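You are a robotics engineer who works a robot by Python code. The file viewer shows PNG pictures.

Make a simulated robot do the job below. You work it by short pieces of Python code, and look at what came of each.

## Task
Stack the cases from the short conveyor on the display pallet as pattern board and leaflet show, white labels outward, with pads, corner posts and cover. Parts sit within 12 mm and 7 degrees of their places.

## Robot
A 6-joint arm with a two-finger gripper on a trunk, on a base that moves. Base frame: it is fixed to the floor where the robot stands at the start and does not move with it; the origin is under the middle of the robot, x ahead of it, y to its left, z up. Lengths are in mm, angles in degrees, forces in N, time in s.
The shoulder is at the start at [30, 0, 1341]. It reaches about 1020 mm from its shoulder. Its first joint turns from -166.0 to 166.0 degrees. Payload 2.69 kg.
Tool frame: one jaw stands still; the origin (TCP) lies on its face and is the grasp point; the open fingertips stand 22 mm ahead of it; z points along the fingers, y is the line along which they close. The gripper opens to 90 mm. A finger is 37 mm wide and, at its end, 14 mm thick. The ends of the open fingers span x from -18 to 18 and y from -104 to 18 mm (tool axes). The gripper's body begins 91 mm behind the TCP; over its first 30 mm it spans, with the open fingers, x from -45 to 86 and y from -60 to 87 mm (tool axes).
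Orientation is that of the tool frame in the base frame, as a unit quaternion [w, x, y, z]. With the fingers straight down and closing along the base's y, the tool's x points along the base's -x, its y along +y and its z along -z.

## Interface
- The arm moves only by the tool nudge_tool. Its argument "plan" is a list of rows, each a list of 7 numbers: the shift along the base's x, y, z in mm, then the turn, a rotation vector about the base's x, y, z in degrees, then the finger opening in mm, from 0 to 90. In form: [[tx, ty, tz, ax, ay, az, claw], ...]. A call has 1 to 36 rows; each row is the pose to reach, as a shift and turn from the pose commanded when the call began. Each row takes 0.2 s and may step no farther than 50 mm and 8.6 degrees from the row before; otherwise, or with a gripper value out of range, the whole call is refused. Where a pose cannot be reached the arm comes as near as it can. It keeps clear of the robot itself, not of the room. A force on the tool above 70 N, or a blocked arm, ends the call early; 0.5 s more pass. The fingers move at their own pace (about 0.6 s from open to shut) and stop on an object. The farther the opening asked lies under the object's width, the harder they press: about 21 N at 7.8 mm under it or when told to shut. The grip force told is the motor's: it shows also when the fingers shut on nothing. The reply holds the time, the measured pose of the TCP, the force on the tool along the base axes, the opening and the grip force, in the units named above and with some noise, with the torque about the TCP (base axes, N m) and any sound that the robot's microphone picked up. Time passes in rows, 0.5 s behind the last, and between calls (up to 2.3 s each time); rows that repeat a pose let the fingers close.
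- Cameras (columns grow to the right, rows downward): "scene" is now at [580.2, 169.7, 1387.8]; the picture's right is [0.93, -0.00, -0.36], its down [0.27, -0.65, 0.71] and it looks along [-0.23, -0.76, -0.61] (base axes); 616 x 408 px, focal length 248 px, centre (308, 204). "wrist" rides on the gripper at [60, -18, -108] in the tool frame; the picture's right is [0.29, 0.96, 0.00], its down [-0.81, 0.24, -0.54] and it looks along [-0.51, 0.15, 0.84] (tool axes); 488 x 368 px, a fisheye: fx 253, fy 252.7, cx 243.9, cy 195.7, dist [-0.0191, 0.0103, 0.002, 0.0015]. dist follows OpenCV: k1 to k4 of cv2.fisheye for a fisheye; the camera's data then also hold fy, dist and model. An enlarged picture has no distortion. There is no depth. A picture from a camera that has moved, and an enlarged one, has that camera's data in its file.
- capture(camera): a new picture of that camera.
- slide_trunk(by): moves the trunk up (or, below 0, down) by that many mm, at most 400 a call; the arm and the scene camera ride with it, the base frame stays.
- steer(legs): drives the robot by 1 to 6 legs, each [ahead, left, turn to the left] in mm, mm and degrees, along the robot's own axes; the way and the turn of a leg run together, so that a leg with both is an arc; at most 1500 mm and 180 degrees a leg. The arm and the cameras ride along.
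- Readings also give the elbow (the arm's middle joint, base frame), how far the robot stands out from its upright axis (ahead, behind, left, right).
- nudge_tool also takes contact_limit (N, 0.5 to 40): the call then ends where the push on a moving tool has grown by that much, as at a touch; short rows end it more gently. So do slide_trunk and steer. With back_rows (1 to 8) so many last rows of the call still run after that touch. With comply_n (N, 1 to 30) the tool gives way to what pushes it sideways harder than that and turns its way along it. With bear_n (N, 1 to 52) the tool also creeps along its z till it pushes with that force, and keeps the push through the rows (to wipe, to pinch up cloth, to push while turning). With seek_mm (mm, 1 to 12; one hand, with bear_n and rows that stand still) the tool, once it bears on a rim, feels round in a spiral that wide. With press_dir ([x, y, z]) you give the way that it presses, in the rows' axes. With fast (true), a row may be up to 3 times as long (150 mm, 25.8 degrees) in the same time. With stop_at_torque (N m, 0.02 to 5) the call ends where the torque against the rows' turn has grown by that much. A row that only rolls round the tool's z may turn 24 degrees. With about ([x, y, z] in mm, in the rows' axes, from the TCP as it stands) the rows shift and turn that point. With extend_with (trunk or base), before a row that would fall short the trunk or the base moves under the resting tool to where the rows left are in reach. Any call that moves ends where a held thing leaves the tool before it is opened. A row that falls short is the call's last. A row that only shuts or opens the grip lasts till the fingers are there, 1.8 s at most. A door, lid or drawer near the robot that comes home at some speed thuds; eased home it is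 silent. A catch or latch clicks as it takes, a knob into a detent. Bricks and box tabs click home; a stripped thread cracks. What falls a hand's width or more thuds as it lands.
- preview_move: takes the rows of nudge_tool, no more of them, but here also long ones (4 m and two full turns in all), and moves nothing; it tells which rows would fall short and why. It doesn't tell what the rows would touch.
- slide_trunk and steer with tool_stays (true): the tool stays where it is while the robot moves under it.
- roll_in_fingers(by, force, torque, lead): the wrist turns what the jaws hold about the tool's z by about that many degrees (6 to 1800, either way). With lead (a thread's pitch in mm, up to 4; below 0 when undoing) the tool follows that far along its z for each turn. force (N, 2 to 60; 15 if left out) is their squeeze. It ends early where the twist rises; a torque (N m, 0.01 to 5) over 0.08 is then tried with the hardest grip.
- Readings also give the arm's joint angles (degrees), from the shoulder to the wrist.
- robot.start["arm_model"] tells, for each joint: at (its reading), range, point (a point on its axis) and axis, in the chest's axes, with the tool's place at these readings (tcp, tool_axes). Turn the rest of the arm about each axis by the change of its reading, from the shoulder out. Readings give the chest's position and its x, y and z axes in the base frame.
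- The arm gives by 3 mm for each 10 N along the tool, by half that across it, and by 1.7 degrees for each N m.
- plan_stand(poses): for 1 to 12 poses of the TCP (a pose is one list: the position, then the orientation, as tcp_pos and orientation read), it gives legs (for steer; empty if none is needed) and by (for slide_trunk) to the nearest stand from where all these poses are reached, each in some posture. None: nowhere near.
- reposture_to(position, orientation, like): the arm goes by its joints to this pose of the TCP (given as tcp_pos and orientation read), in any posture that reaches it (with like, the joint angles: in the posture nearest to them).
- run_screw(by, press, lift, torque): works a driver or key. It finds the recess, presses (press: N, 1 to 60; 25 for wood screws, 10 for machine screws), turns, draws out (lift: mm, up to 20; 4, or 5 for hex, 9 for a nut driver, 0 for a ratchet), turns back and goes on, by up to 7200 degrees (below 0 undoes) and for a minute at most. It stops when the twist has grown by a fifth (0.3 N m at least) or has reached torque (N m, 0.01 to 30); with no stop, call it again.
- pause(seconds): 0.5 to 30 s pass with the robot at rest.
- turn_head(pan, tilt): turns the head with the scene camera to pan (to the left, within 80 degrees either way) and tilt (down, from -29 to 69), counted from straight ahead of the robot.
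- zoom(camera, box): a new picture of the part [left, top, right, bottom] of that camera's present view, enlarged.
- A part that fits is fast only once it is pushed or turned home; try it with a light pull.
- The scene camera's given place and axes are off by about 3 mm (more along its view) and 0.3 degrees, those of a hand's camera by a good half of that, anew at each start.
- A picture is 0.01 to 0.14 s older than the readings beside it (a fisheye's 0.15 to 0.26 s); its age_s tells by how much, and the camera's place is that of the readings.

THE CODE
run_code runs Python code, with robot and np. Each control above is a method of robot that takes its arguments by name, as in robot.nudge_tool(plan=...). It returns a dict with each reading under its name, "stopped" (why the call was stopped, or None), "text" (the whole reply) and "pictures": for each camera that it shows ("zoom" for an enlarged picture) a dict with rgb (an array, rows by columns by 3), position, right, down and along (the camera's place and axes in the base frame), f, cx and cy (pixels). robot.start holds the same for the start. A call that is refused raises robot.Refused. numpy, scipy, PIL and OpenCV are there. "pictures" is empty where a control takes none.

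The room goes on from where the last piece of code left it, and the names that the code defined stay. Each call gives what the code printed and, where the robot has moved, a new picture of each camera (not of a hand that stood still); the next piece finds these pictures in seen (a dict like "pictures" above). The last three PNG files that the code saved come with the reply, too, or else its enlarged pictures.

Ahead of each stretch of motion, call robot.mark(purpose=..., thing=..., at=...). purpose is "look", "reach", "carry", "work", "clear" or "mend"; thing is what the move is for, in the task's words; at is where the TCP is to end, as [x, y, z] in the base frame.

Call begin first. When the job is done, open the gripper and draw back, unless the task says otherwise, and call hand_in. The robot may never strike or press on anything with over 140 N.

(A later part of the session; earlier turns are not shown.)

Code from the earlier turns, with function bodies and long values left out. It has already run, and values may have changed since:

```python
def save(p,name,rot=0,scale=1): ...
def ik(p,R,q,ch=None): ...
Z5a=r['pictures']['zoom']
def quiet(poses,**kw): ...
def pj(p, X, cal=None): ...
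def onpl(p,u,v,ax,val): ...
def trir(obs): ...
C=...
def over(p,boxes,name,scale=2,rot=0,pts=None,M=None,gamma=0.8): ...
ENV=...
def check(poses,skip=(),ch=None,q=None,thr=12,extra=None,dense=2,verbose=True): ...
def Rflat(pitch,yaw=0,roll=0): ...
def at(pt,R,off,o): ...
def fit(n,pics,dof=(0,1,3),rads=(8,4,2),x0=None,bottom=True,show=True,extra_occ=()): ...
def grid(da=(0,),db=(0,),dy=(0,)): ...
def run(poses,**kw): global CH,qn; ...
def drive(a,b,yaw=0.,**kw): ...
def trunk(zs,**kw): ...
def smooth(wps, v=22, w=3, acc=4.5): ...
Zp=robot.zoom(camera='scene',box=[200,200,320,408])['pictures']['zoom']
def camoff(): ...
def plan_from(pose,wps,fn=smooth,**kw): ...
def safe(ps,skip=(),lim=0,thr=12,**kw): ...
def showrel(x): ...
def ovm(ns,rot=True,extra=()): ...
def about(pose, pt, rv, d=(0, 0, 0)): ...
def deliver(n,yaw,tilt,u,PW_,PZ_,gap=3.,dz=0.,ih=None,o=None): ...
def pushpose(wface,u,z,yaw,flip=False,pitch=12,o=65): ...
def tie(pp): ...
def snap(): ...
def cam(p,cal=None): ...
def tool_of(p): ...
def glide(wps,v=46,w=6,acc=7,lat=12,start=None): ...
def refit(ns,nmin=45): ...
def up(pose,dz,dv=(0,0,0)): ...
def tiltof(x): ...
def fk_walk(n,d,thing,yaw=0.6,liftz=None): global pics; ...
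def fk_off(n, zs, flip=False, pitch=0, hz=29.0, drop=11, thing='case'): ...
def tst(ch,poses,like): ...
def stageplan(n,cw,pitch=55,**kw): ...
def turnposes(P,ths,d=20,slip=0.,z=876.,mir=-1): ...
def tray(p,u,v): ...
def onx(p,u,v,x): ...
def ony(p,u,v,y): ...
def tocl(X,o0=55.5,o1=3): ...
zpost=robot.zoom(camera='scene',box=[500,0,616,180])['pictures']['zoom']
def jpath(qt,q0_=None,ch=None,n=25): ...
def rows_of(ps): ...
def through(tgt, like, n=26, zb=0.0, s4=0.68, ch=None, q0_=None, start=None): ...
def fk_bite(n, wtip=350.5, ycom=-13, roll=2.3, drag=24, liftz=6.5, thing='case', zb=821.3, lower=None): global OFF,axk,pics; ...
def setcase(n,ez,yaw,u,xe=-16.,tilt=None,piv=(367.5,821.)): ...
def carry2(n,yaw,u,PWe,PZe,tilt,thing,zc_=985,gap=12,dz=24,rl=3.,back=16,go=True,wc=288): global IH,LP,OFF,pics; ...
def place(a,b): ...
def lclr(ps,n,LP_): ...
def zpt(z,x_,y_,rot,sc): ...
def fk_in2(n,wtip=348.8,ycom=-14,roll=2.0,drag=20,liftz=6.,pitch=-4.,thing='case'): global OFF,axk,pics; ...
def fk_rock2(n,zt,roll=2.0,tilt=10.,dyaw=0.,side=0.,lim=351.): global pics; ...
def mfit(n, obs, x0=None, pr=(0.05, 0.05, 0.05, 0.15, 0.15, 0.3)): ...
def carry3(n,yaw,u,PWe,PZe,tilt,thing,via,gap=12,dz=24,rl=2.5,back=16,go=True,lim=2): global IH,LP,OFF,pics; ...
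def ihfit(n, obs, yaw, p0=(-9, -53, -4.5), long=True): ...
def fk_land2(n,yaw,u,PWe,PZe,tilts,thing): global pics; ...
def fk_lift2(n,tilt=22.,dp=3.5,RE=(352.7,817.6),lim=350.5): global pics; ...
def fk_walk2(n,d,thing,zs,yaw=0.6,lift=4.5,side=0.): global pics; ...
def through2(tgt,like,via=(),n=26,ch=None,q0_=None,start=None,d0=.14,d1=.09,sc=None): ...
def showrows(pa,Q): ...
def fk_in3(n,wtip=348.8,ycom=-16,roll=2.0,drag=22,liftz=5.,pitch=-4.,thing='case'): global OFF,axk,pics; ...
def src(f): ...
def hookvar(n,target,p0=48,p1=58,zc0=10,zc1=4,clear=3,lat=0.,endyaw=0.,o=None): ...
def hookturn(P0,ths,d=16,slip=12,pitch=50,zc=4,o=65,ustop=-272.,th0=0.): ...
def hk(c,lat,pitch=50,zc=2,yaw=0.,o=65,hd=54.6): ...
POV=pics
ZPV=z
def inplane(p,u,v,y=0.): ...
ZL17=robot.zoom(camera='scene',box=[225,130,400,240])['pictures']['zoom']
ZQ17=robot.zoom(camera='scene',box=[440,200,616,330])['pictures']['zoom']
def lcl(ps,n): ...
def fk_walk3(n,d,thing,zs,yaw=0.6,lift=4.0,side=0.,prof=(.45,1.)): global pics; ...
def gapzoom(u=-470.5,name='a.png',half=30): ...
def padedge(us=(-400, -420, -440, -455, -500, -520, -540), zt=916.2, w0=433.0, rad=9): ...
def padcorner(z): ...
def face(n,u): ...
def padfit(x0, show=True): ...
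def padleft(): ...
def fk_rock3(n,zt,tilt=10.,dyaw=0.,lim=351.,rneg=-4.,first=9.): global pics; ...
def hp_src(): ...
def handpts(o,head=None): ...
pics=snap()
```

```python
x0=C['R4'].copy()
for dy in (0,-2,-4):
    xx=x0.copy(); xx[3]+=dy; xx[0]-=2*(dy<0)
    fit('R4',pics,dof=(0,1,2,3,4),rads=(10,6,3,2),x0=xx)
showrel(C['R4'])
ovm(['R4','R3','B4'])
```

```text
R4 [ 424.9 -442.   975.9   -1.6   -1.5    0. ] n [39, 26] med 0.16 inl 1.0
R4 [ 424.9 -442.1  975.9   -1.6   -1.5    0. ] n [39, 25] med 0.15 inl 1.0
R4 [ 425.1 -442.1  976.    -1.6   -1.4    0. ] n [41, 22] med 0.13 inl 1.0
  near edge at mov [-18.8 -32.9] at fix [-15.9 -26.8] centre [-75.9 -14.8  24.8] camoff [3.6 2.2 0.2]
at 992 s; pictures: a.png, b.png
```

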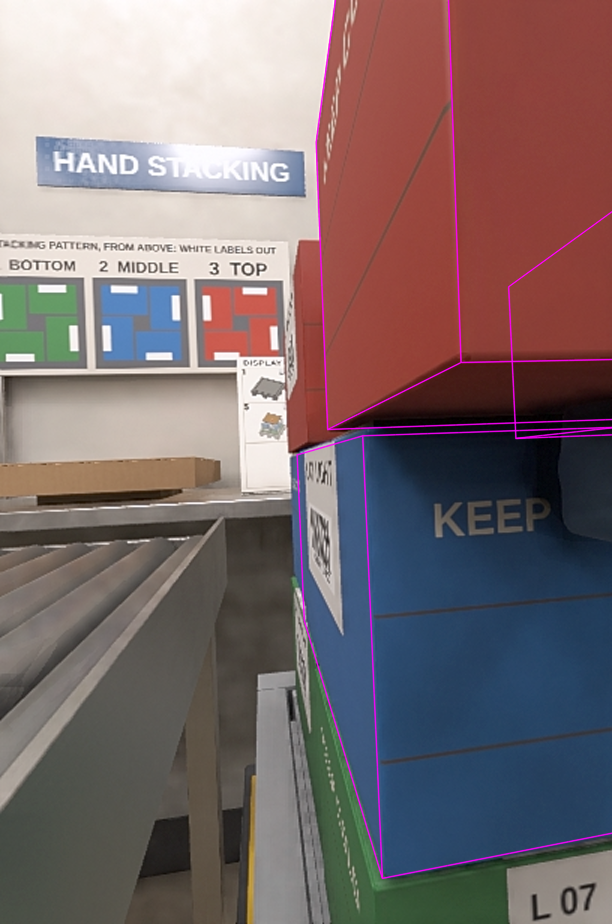

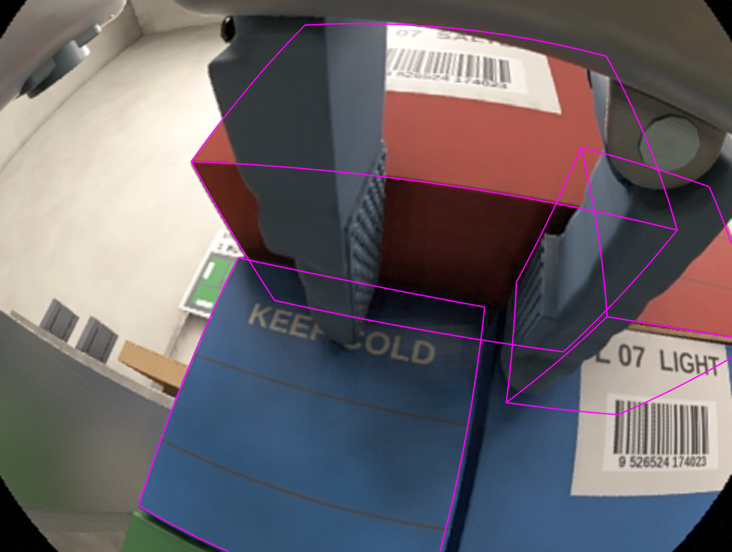

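```python
x=fk_walk2('R4',30,'red case',916.5,yaw=2.0)
fit('R4',pics,dof=(0,1,2,3,4),rads=(10,6,3,2)); showrel(C['R4'])
ovm(['R4','R3','B4'])
```

```text
tcp [ 371.9 -426.5  899.5] cmd [ 372.3 -424.4  901.1] F [ 1.1  1.  -1.7] T [-22.   3.  30.] o 49.7 g 0.1 
Fz -1.7 y 13 z 1 [-4.8452350734873235, 0.15476492651267648] expected 3.1547649265126765
tcp [ 401.7 -425.9  904.9] cmd [ 402.8 -423.4  907.7] F [-1.   0.7 -6.7] T [96. 93.  0.] o 49.7 g 0.1 
Fz -6.7 y -14 z 14 [4.  0.5 2.5]
N [ 401.7 -419.4  921.8] tilt -2.0 [ 457.7 -442.1  978.1   -1.6    2.     0. ]
  near edge at mov [-19.8  -4.1] at fix [-17.   2.] centre [-74.9 -16.9  55.8] camoff [2.8 2.4 3.2]
R4 [ 455.9 -441.1  977.    -2.2    2.4    0. ] n [61, 25] med 0.22 inl 1.0
  near edge at mov [-19.1  -6.7] at fix [-16.3   0. ] centre [-73.7 -15.9  54.1] camoff [2.8 2.4 3.2]
at 996 s; pictures: scene, wrist, a.png, b.png
```

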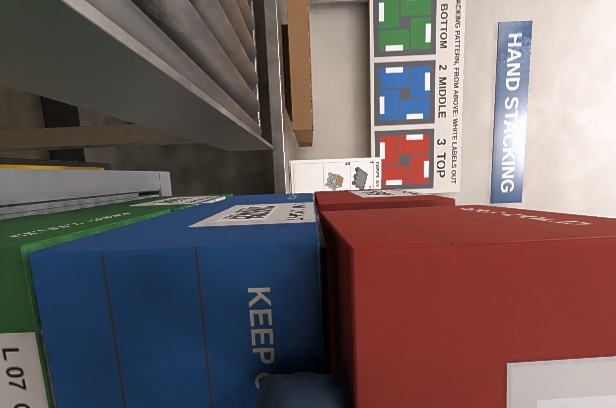

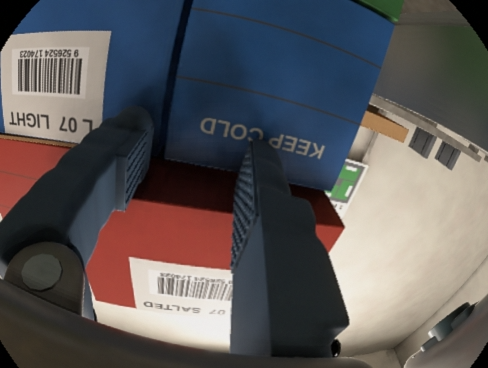

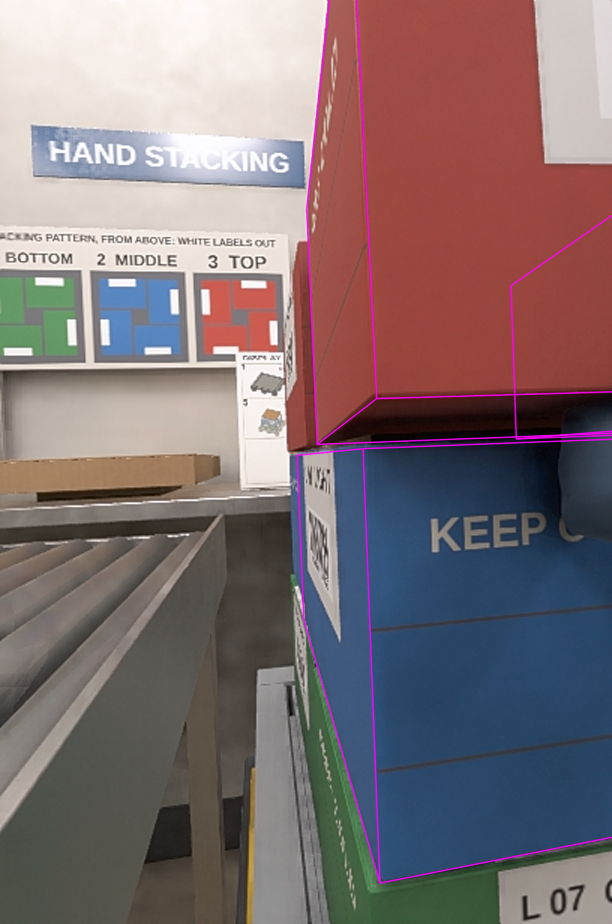

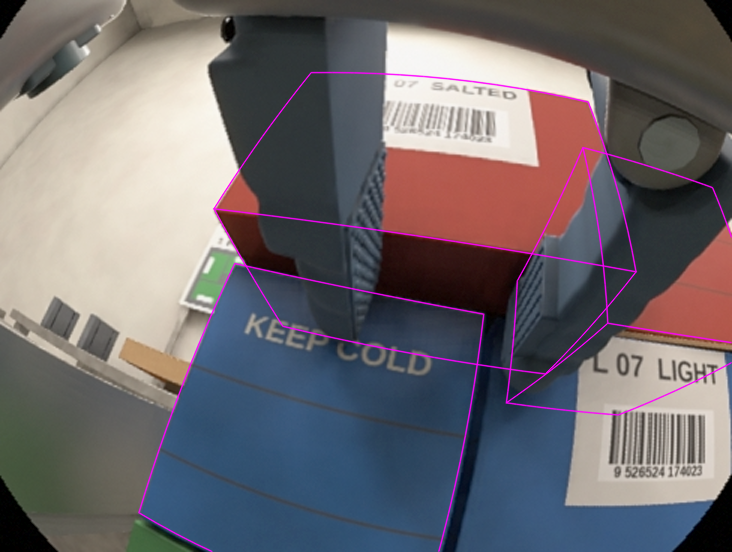

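```python
nf,y0=fk_off('R4',917,pitch=0,hz=33,drop=11,thing='red case')
pics=snap(); print(nf,y0)
fit('R4',pics,dof=(0,1,3),rads=(10,6,3,2)); print(camoff())
ovm(['R4','R3','B4','R1'])
```

```text
tcp [ 367.8 -403.7  951.3] cmd [ 368.2 -402.6  952.3] F [ 0.5 -0.5 -0.4] T [14.  3. 40.] o 65.1 g 0.0 
[ 398.9 -439.1  975.2] -2.151631731567022
R4 [ 453.9 -441.5  975.2   -1.9    0.     0. ] n [55, 37] med 0.22 inl 1.0
[ 1.2  0.4 -0.4]
at 1000 s; pictures: scene, wrist, a.png, b.png
```

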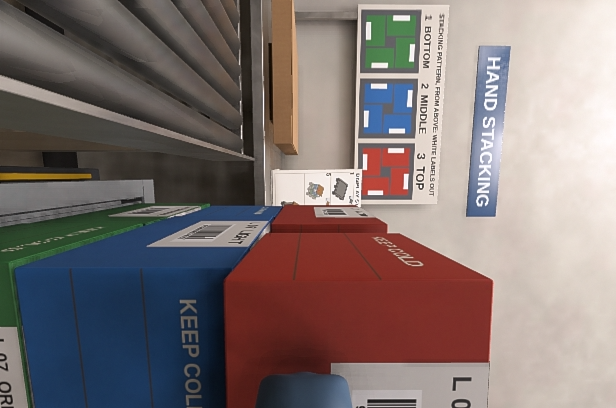

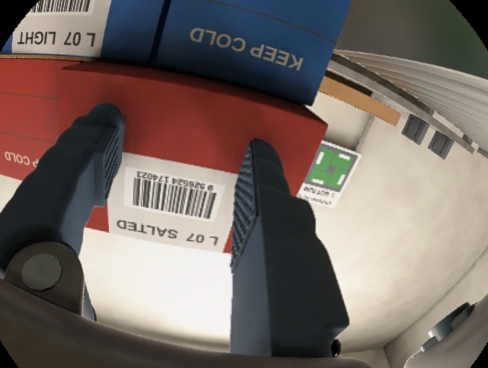

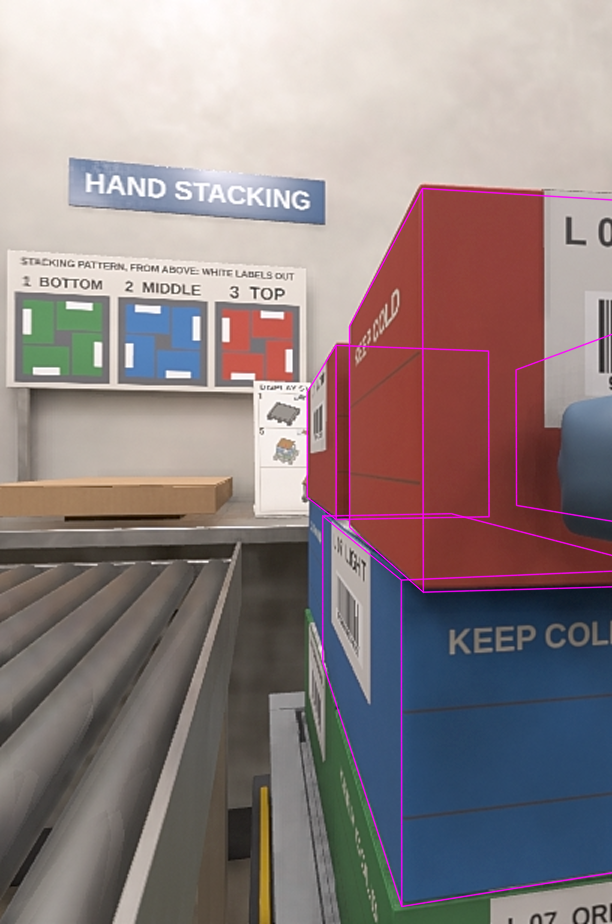

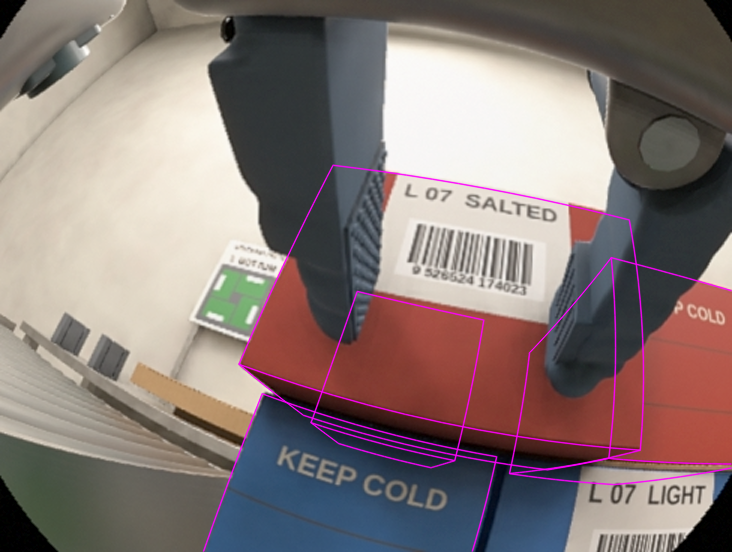

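```python
OFF=np.array([1.5,1.5,1.5])
wp=[pushpose(399,-439.5,950,-1.2,pitch=0),pushpose(410,-440,950,0.3,pitch=0),pushpose(423,-440.8,950,0.8,pitch=0)]
pa=smooth(wp,v=7,w=2,acc=4); check(pa,skip=('R4',),thr=8,extra=None)
robot.mark(purpose='work',thing='push the red case into its place',at=list(map(float,pa[-1][0])))
r=quiet(pa)
pics=snap(); C['R4'][[0,3]]=476,0.5
fit('R4',pics,dof=(0,1,3),rads=(10,6,3,2)); print(camoff()); refit(['R1','R3','B4'])
ovm(['R4','R3','B4','R1'])
```

```text
rows 7 ikerr 0.0 jmargin 24 minJ5 67 maxdq 1 qend [ 28.  34.   0. 117. -40. -67.  18.] near {}
tcp [ 395.6 -407.4  952.7] cmd [ 399.1 -406.3  951.5] F [-5.2  0.3  0.7] T [-119.  -18. -370.] o 65.8 g 0.7 
R4 [ 475.6 -443.2  975.2   -0.1    0.     0. ] n [59, 29] med 0.32 inl 1.0
[ 3.2  0.6 -1.1]
B4 [ 513.2 -414.7  -88.9] 59 |
at 1002 s; pictures: scene, wrist, a.png, b.png
```

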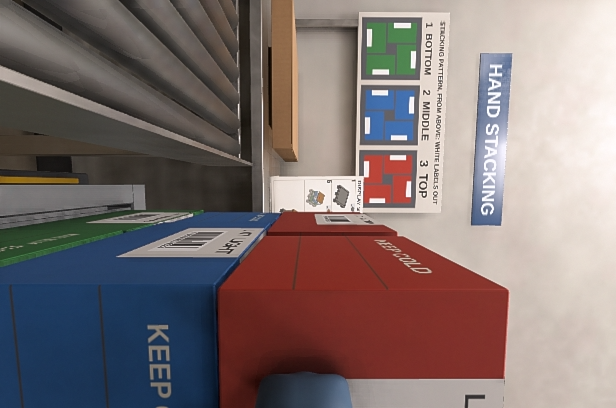

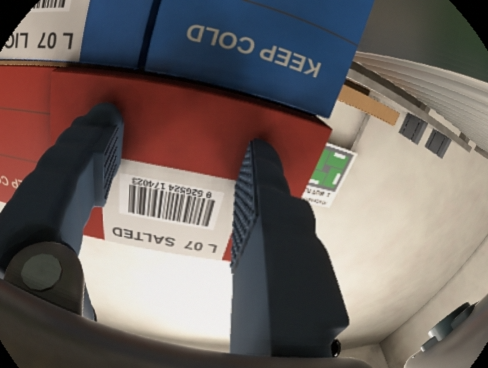

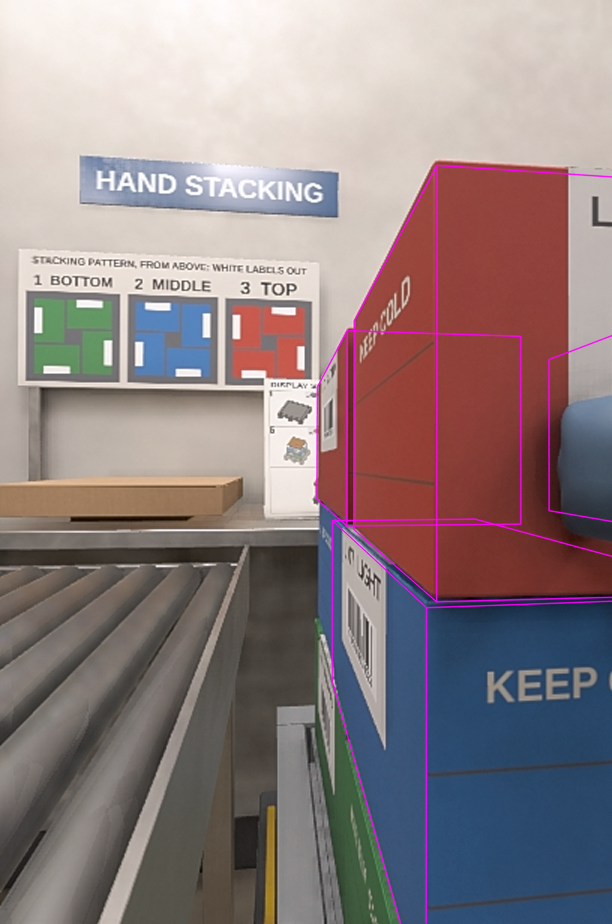

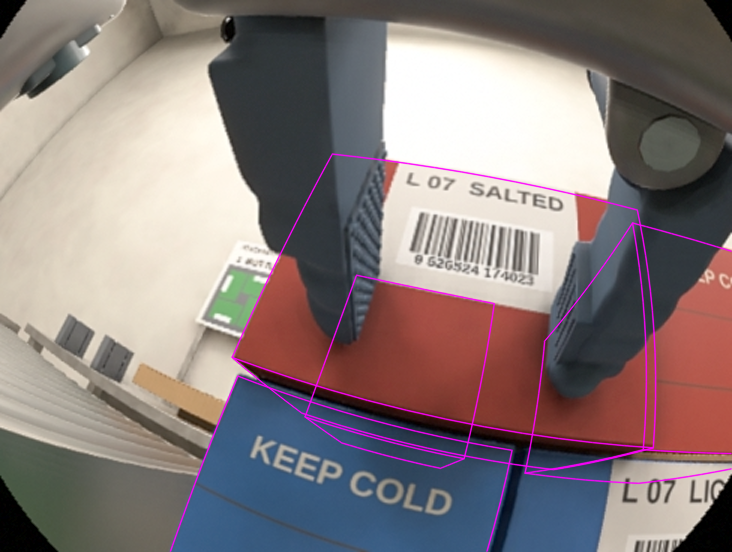

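```python
pa=smooth([pushpose(433.3,-440.2,950,1.3,pitch=0)],v=5,w=2,acc=3); check(pa,skip=('R4',),thr=8,extra=None)
robot.mark(purpose='work',thing='push the red case into its place',at=list(map(float,pa[-1][0])))
r=quiet(pa)
pics=snap(); C['R4'][[0,3]]=485.5,0.5
fit('R4',pics,dof=(0,1,3),rads=(8,5,3,2)); print(camoff()); refit(['R1','R3','B4'])
ovm(['R4','R3','B4','R1'])
```

```text
rows 4 ikerr 0.0 jmargin 31 minJ5 66 maxdq 1 qend [ 27.  35.   0. 114. -40. -66.  19.] near {}
tcp [ 406.6 -407.7  950.1] cmd [ 409.1 -406.   951.5] F [-4.5 -0.3 -1. ] T [  -8.  -67. -120.] o 65.1 g 0.1 
R4 [ 485.  -441.6  975.2    1.4    0.     0. ] n [39, 34] med 0.3 inl 0.99
[4.1 1.  0.5]
B4 [ 512.6 -414.2  -88.7] 66 |
at 1003 s; pictures: scene, wrist, a.png, b.png
```

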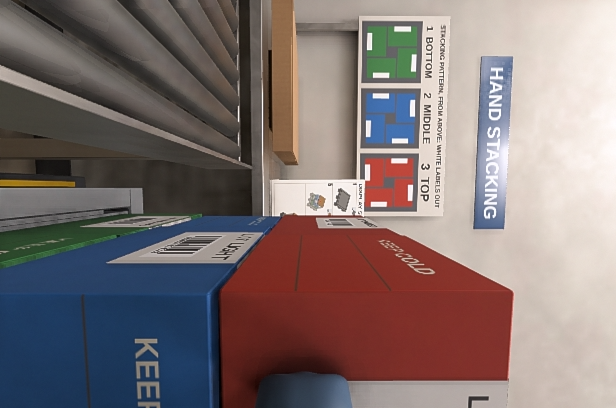

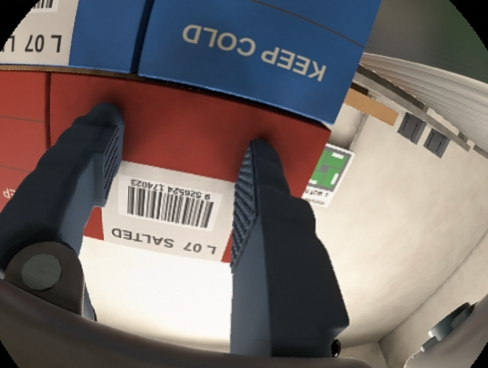

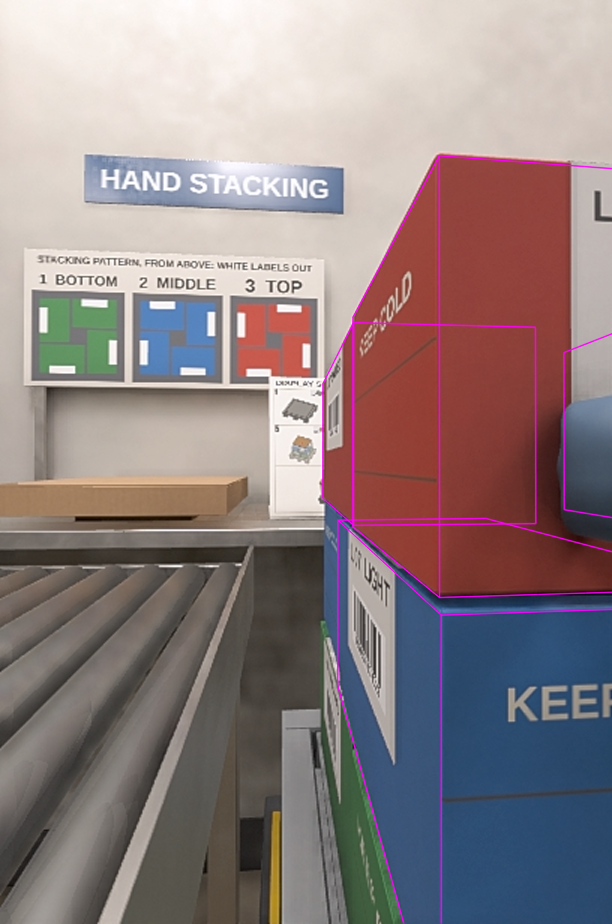

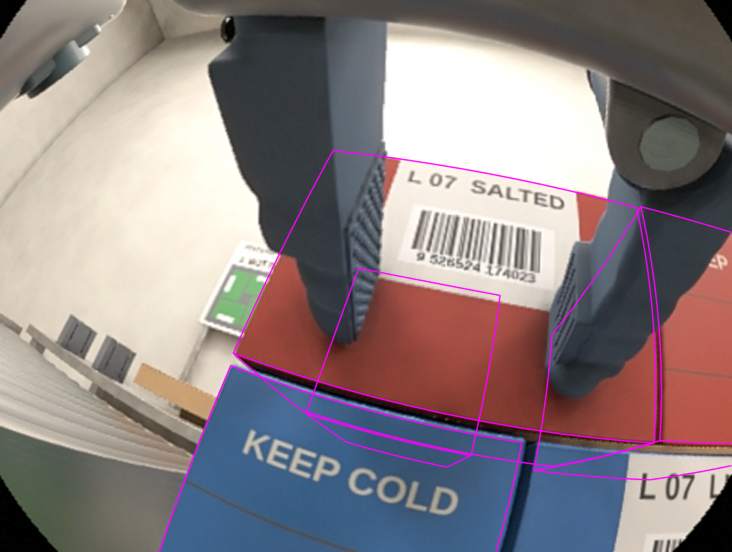

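```python
for nm in ['POV','ZPV','ZQ17','ZL17']:
    v=globals()[nm]; print(nm,type(v), (len(v) if isinstance(v,(list,tuple)) else ''))
def first(v): return v[0] if isinstance(v,(list,tuple)) else v
save(first(POV),'a.png',scale=2); save(first(ZPV),'b.png',scale=1.5); save(first(ZL17),'c.png',scale=1.5)
print(ENV.keys()); print(ENV['posts']); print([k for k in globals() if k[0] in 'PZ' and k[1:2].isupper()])
```

```text
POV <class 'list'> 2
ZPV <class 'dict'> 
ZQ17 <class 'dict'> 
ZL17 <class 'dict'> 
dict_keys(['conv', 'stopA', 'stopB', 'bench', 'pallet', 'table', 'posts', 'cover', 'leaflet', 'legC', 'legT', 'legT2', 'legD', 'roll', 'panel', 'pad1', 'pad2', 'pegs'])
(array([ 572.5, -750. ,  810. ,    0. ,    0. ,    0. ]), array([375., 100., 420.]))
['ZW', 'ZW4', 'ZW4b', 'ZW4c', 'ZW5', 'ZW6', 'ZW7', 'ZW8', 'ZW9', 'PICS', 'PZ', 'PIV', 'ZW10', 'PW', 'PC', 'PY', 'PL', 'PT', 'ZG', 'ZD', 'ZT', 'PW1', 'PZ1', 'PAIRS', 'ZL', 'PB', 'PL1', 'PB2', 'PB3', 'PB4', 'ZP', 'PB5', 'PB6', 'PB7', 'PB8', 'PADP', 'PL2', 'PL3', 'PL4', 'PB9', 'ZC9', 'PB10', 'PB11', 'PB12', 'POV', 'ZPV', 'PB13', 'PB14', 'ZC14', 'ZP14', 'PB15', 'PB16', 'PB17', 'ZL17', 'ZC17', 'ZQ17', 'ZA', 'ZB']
at 1003 s; pictures: a.png, b.png, c.png
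```

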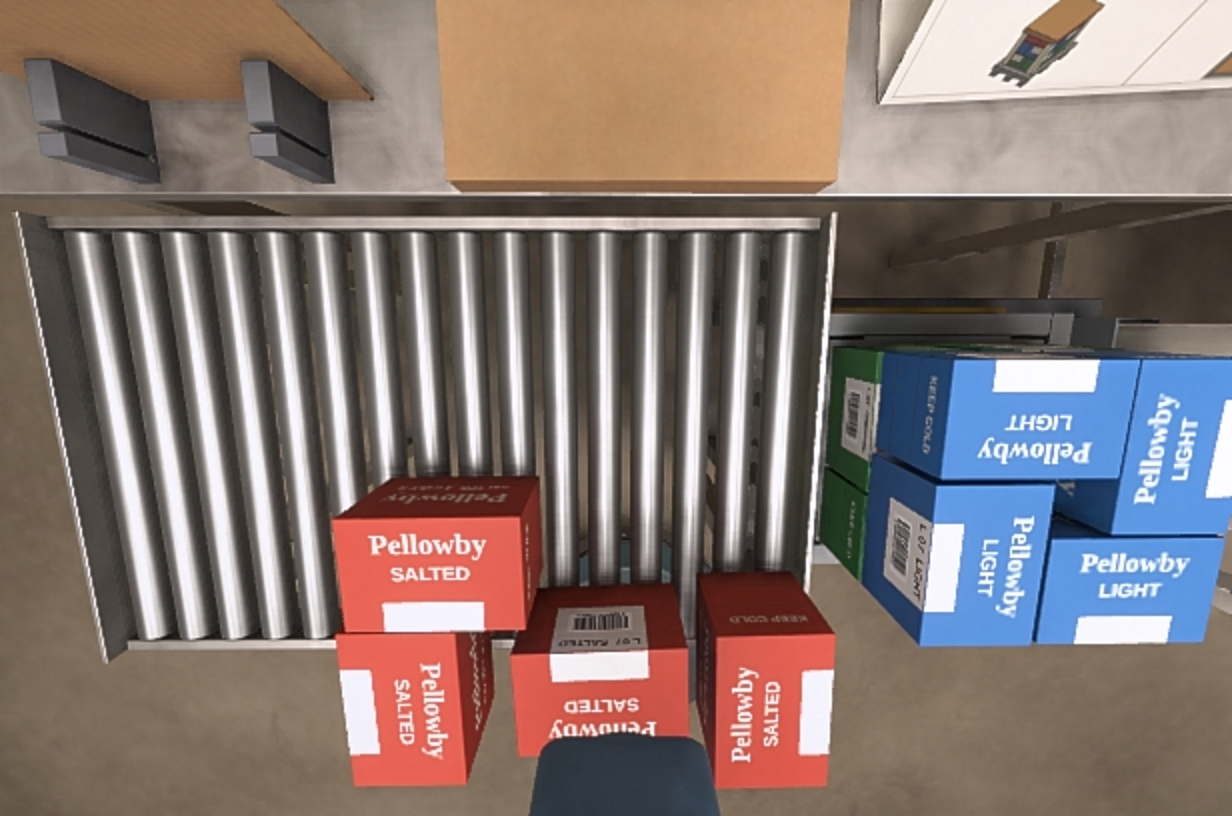

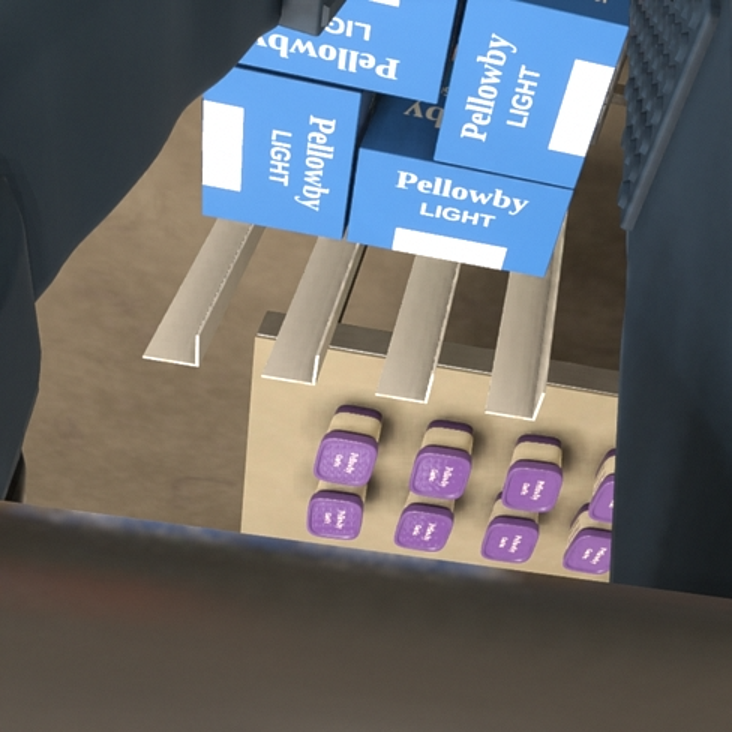

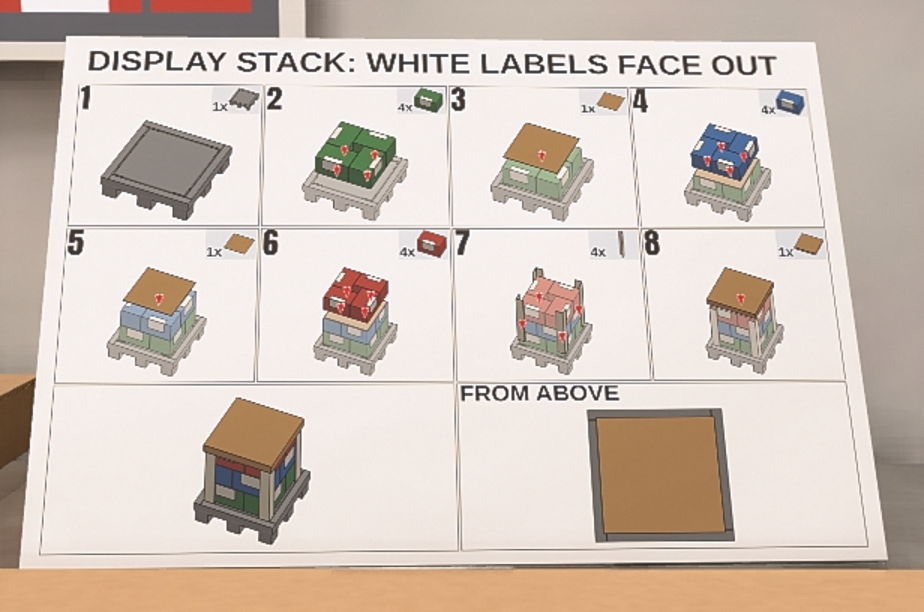

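```python
save(ZQ17,'a.png',scale=1.5)
print({k:(np.round(v[0][:4]).tolist(),np.round(v[1]).tolist()) for k,v in ENV.items()})
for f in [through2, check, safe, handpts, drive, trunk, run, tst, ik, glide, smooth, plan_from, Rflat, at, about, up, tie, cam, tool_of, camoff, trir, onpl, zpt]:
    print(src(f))
```

```text
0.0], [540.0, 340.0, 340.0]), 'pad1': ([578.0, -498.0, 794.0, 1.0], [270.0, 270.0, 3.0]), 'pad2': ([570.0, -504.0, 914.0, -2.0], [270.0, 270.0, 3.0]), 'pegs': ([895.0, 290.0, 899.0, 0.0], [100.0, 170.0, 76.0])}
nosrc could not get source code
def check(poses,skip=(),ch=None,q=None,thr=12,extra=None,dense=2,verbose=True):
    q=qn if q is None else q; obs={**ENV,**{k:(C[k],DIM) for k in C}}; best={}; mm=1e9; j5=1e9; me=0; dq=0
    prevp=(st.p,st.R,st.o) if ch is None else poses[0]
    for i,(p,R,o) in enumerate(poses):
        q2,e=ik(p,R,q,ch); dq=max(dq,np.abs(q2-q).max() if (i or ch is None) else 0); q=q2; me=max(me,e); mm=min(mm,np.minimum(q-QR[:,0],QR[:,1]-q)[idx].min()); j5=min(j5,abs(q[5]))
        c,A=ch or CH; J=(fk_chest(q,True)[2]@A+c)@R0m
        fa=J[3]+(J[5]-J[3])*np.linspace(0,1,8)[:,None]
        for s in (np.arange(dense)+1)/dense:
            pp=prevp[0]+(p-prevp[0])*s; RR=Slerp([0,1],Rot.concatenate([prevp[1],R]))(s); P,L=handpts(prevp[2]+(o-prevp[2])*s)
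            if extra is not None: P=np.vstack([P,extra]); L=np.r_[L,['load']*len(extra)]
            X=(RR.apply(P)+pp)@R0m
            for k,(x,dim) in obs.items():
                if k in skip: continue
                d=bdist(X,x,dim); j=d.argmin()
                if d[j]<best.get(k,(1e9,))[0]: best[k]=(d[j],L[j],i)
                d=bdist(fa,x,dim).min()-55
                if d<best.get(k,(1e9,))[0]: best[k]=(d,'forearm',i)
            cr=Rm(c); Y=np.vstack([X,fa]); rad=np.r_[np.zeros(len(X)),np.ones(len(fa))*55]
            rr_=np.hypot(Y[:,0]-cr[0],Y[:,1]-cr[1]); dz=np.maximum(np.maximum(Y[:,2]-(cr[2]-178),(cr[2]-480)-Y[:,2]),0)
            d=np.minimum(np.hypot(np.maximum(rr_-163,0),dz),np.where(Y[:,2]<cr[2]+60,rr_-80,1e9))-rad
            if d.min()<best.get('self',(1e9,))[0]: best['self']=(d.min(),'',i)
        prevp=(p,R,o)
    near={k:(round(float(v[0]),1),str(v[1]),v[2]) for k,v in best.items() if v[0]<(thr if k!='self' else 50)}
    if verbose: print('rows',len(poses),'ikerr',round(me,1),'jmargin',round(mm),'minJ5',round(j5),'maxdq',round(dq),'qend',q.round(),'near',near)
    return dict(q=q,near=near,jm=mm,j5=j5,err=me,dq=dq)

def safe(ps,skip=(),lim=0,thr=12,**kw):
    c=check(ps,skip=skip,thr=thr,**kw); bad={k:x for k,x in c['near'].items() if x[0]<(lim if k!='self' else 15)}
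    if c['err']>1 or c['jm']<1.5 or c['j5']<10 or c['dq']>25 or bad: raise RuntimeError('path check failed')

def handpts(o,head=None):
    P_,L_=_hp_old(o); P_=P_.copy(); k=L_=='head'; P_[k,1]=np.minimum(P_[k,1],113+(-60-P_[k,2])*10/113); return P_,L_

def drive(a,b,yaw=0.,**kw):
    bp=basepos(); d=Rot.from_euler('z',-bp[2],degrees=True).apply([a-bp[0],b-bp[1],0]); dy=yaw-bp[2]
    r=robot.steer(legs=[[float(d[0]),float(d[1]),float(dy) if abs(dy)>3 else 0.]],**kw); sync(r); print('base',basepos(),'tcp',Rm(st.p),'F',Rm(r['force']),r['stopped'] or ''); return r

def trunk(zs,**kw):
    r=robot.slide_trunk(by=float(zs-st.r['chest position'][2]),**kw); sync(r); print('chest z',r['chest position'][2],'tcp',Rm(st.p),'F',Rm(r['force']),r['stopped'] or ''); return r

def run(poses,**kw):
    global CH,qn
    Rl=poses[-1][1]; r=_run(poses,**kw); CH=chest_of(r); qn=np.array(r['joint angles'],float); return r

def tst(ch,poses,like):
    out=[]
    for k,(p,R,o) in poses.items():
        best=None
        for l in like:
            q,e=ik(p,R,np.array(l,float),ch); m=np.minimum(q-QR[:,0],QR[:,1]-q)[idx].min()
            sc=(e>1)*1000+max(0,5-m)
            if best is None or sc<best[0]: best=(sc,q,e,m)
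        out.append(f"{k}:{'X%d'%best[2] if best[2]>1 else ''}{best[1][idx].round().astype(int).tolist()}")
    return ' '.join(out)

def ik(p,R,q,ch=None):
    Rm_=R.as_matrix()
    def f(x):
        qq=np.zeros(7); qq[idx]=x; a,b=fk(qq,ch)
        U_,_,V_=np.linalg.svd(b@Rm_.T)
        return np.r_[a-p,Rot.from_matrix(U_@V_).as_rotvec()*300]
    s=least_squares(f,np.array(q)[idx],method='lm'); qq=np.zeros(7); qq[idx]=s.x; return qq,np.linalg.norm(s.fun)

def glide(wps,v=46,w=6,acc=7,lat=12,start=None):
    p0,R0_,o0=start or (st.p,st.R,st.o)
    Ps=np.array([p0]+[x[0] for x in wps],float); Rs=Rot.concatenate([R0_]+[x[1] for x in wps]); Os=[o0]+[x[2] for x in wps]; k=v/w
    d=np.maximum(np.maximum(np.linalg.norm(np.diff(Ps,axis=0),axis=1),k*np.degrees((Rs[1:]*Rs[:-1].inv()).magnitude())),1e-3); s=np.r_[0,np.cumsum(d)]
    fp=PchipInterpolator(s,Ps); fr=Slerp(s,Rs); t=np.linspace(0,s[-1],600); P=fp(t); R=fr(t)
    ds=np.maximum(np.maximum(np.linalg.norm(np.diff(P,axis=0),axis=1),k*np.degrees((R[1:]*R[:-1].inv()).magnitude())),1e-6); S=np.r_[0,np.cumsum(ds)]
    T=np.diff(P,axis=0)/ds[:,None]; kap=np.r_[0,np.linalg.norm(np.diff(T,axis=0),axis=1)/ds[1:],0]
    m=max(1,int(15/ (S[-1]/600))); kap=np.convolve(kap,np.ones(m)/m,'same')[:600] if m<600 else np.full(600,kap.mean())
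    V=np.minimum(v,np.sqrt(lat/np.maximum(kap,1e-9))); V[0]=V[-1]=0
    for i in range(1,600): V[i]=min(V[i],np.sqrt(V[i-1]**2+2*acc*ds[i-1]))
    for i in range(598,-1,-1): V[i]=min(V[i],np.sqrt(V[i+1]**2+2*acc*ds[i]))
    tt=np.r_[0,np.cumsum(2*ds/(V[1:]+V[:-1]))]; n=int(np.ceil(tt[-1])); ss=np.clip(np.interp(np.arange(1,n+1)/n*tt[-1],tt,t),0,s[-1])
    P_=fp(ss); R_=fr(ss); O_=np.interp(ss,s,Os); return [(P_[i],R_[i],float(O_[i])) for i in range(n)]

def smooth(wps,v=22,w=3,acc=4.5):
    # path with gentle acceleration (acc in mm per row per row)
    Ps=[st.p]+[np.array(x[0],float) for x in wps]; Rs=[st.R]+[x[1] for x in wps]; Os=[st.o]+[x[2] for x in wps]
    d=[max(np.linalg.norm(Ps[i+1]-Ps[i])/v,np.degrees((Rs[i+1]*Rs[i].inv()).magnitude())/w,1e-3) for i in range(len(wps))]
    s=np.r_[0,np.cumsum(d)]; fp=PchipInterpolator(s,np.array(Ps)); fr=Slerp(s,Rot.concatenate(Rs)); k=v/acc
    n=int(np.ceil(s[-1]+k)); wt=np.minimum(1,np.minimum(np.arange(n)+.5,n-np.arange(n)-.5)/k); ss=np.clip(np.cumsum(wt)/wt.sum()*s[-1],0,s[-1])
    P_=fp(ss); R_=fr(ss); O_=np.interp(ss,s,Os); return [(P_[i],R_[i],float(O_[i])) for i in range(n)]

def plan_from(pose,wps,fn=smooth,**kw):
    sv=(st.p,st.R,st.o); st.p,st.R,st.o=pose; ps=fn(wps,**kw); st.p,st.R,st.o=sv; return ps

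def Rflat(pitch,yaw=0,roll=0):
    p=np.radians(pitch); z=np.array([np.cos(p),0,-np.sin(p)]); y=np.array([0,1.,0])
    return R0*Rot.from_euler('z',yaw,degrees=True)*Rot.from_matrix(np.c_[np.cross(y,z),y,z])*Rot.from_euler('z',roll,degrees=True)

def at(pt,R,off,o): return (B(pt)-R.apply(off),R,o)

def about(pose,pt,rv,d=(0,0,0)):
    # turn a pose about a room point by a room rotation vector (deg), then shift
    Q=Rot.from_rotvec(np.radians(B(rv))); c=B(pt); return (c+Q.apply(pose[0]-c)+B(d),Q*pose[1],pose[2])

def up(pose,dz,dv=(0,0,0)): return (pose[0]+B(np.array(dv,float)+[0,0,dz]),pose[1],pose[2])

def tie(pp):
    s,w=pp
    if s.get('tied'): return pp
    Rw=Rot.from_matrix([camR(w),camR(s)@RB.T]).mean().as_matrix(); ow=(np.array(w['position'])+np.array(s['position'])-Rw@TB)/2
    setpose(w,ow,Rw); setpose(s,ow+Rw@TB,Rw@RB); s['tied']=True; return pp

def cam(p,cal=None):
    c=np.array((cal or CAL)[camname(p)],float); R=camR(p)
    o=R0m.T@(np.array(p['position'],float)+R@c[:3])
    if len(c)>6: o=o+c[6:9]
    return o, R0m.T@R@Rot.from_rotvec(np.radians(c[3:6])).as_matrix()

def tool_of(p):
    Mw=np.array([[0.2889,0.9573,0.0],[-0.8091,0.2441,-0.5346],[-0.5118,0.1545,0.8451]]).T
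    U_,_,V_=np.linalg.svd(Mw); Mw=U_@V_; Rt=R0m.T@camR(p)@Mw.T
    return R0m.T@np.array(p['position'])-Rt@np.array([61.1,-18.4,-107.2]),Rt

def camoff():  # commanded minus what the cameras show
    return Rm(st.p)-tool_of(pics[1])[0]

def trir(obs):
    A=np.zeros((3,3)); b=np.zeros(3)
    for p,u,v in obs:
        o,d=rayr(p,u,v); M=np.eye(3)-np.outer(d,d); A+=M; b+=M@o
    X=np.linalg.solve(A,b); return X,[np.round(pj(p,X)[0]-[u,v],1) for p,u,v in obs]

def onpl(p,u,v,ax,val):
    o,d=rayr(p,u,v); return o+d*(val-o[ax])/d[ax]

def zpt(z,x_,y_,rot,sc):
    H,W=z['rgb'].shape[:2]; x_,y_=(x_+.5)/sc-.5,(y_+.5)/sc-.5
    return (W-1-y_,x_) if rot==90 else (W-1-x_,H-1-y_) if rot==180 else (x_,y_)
at 1003 s; pictures: a.png
```

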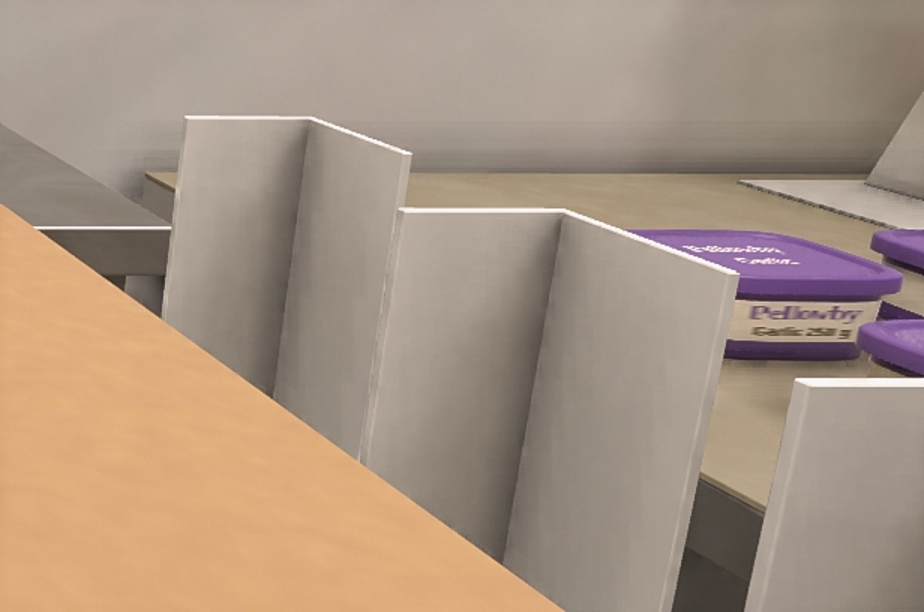

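```python
print({k:(np.round(v[0][:4]).astype(int).tolist(),np.round(v[1]).astype(int).tolist()) for k,v in ENV.items()})
allp={}
def ispic(v): return isinstance(v,dict) and 'rgb' in v
for k,v in list(globals().items()):
    if k.startswith('_'): continue
    if ispic(v): allp[k]=v
    elif isinstance(v,(list,tuple)) and len(v) and len(v)<400:
        for i,e in enumerate(v):
            if ispic(e): allp[f'{k}[{i}]']=e
            elif isinstance(e,(list,tuple)) and len(e) and ispic(e[0]):
                for j,e2 in enumerate(e):
                    if ispic(e2): allp[f'{k}[{i}][{j}]']=e2
    elif isinstance(v,dict) and k!='allp':
        for kk,e in v.items():
            if ispic(e): allp[f'{k}[{kk!r}]']=e
            elif isinstance(e,(list,tuple)) and len(e) and ispic(e[0]):
                for j,e2 in enumerate(e):
                    if ispic(e2): allp[f'{k}[{kk!r}][{j}]']=e2
def sees(X):
    out=[]; ids=set()
    for k,p in allp.items():
        if id(p) in ids: continue
        ids.add(id(p))
        try: q=pj(p,np.array(X,float))[0]
        except Exception as e: continue
        H,W=p['rgb'].shape[:2]
        if np.isfinite(q).all() and 5<q[0]<W-5 and 5<q[1]<H-5:
            o,_=cam(p); out.append((round(p['f']/np.linalg.norm(o-X),2),k,o.round().astype(int).tolist()))
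    return sorted(out)[::-1]
print(len(allp))
for X in ([570,-760,980],[430,-640,676],[430,-357,676],[712,-357,676],[712,-640,676]): print(X,sees(np.array(X,float))[:12])
```

```text
{'conv': ([594, 120, 780, 0], [481, 800, 70]), 'stopA': ([594, -280, 802, 0], [488, 8, 75]), 'stopB': ([594, 521, 802, 0], [488, 10, 75]), 'bench': ([1124, -20, 841, 0], [552, 1240, 42]), 'pallet': ([572, -498, 648, 1], [359, 359, 55]), 'table': ([571, -552, 540, 0], [398, 495, 40]), 'posts': ([572, -750, 810, 0], [375, 100, 420]), 'cover': ([1020, -97, 890, 0], [320, 320, 62]), 'leaflet': ([1025, -415, 1030, 0], [250, 370, 340]), 'legC': ([385, -242, 385, 0], [40, 40, 770]), 'legT': ([396, -336, 280, 0], [37, 37, 560]), 'legT2': ([396, -780, 280, 0], [37, 40, 560]), 'legD': ([385, 475, 385, 0], [40, 40, 770]), 'roll': ([594, 120, 799, 0], [456, 780, 38]), 'panel': ([-930, -150, 930, 0], [540, 340, 340]), 'pad1': ([578, -498, 794, 1], [270, 270, 3]), 'pad2': ([570, -504, 914, -2], [270, 270, 3]), 'pegs': ([895, 290, 899, 0], [100, 170, 76])}
200
[570, -760, 980] [(np.float64(2.16), 'ZQ17', [335, -497, 1050]), (np.float64(0.89), 'Zp', [285, -421, 659]), (np.float64(0.69), 'PB17[0]', [334, -496, 1050]), (np.float64(0.68), 'ZPV', [624, -3, 1386]), (np.float64(0.68), 'PL4[0]', [318, -495, 946]), (np.float64(0.59), 'PB17[1]', [289, -440, 935]), (np.float64(0.58), 'PL1[1]', [169, -584, 973]), (np.float64(0.56), 'raw[0]', [319, -495, 1232]), (np.float64(0.56), 'PL3[0]', [318, -495, 1232]), (np.float64(0.56), 'PL1[0]', [234, -468, 999]), (np.float64(0.55), 'raw[1]', [272, -438, 1116]), (np.float64(0.55), 'PL4[1]', [273, -438, 831])]
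[430, -640, 676] [(np.float64(1.14), 'W12', [261, -532, 583]), (np.float64(0.85), 'Z14', [239, -377, 931]), (np.float64(0.84), 'PL4[1]', [273, -438, 831]), (np.float64(0.78), 'Z5a', [510, -72, 1364]), (np.float64(0.68), 'zpost', [420, -138, 1327]), (np.float64(0.6), 'ZPV', [624, -3, 1386]), (np.float64(0.6), 'S14', [239, -377, 931]), (np.float64(0.6), 'PL1[0]', [234, -468, 999]), (np.float64(0.51), 'Z3a', [157, 556, 1400]), (np.float64(0.47), 'ZW9', [302, -113, 996]), (np.float64(0.44), 'Zs', [386, 62, 1020]), (np.float64(0.43), 'ZW7', [310, -114, 1004])]
[430, -357, 676] [(np.float64(1.56), 'S12', [285, -421, 659]), (np.float64(1.17), 'Z5c', [510, -72, 1364]), (np.float64(1.12), 'w', [258, -493, 733]), (np.float64(1.1), 'Z14', [239, -377, 931]), (np.float64(0.97), 'W12', [261, -532, 583]), (np.float64(0.93), 'Z5a', [510, -72, 1364]), (np.float64(0.89), 'Z10', [186, -80, 1046]), (np.float64(0.82), 'zpost', [420, -138, 1327]), (np.float64(0.78), 'S14', [239, -377, 931]), (np.float64(0.7), 'ZW9', [302, -113, 996]), (np.float64(0.64), 'ZW7', [310, -114, 1004]), (np.float64(0.63), 'Zs', [386, 62, 1020])]
[712, -357, 676] [(np.float64(4.92), 'Zq', [487, -431, 776]), (np.float64(1.56), 'Z11', [222, -27, 792]), (np.float64(1.34), 'ZW8', [302, -113, 996]), (np.float64(0.96), 'S13', [487, -431, 776]), (np.float64(0.95), 'ZA', [343, -501, 1013]), (np.float64(0.9), 'Z5a', [510, -72, 1364]), (np.float64(0.75), 'zpost', [420, -138, 1327]), (np.float64(0.66), 'Z10', [186, -80, 1046]), (np.float64(0.65), 'Z14', [239, -377, 931]), (np.float64(0.59), 'Z4c', [609, 226, 1365]), (np.float64(0.57), 'S12', [285, -421, 659]), (np.float64(0.56), 'Z3a', [157, 556, 1400])]
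[712, -640, 676] [(np.float64(1.43), 'za', [434, -294, 1007]), (np.float64(1.01), 'Zp', [285, -421, 659]), (np.float64(0.97), 'zz', [296, -446, 778]), (np.float64(0.96), 'ZB', [343, -501, 1013]), (np.float64(0.77), 'S13', [487, -431, 776]), (np.float64(0.76), 'Z5a', [510, -72, 1364]), (np.float64(0.64), 'zpost', [420, -138, 1327]), (np.float64(0.61), 'ZPV', [624, -3, 1386]), (np.float64(0.59), 'Z14', [239, -377, 931]), (np.float64(0.54), 'Z10', [186, -80, 1046]), (np.float64(0.52), 'S12', [285, -421, 659]), (np.float64(0.5), 'PL4[1]', [273, -438, 831])]
at 1003 s; pictures: none, as the robot has not moved
```

```python
save(Z5a,'a.png',scale=1.8); save(zpost,'b.png',scale=1.8); save(Zp,'c.png',scale=1.5,rot=90)
print(Z5a['rgb'].shape,zpost['rgb'].shape,Zp['rgb'].shape)
```

```text
(408, 616, 3) (408, 616, 3) (408, 616, 3)
at 1003 s; pictures: a.png, b.png, c.png
```

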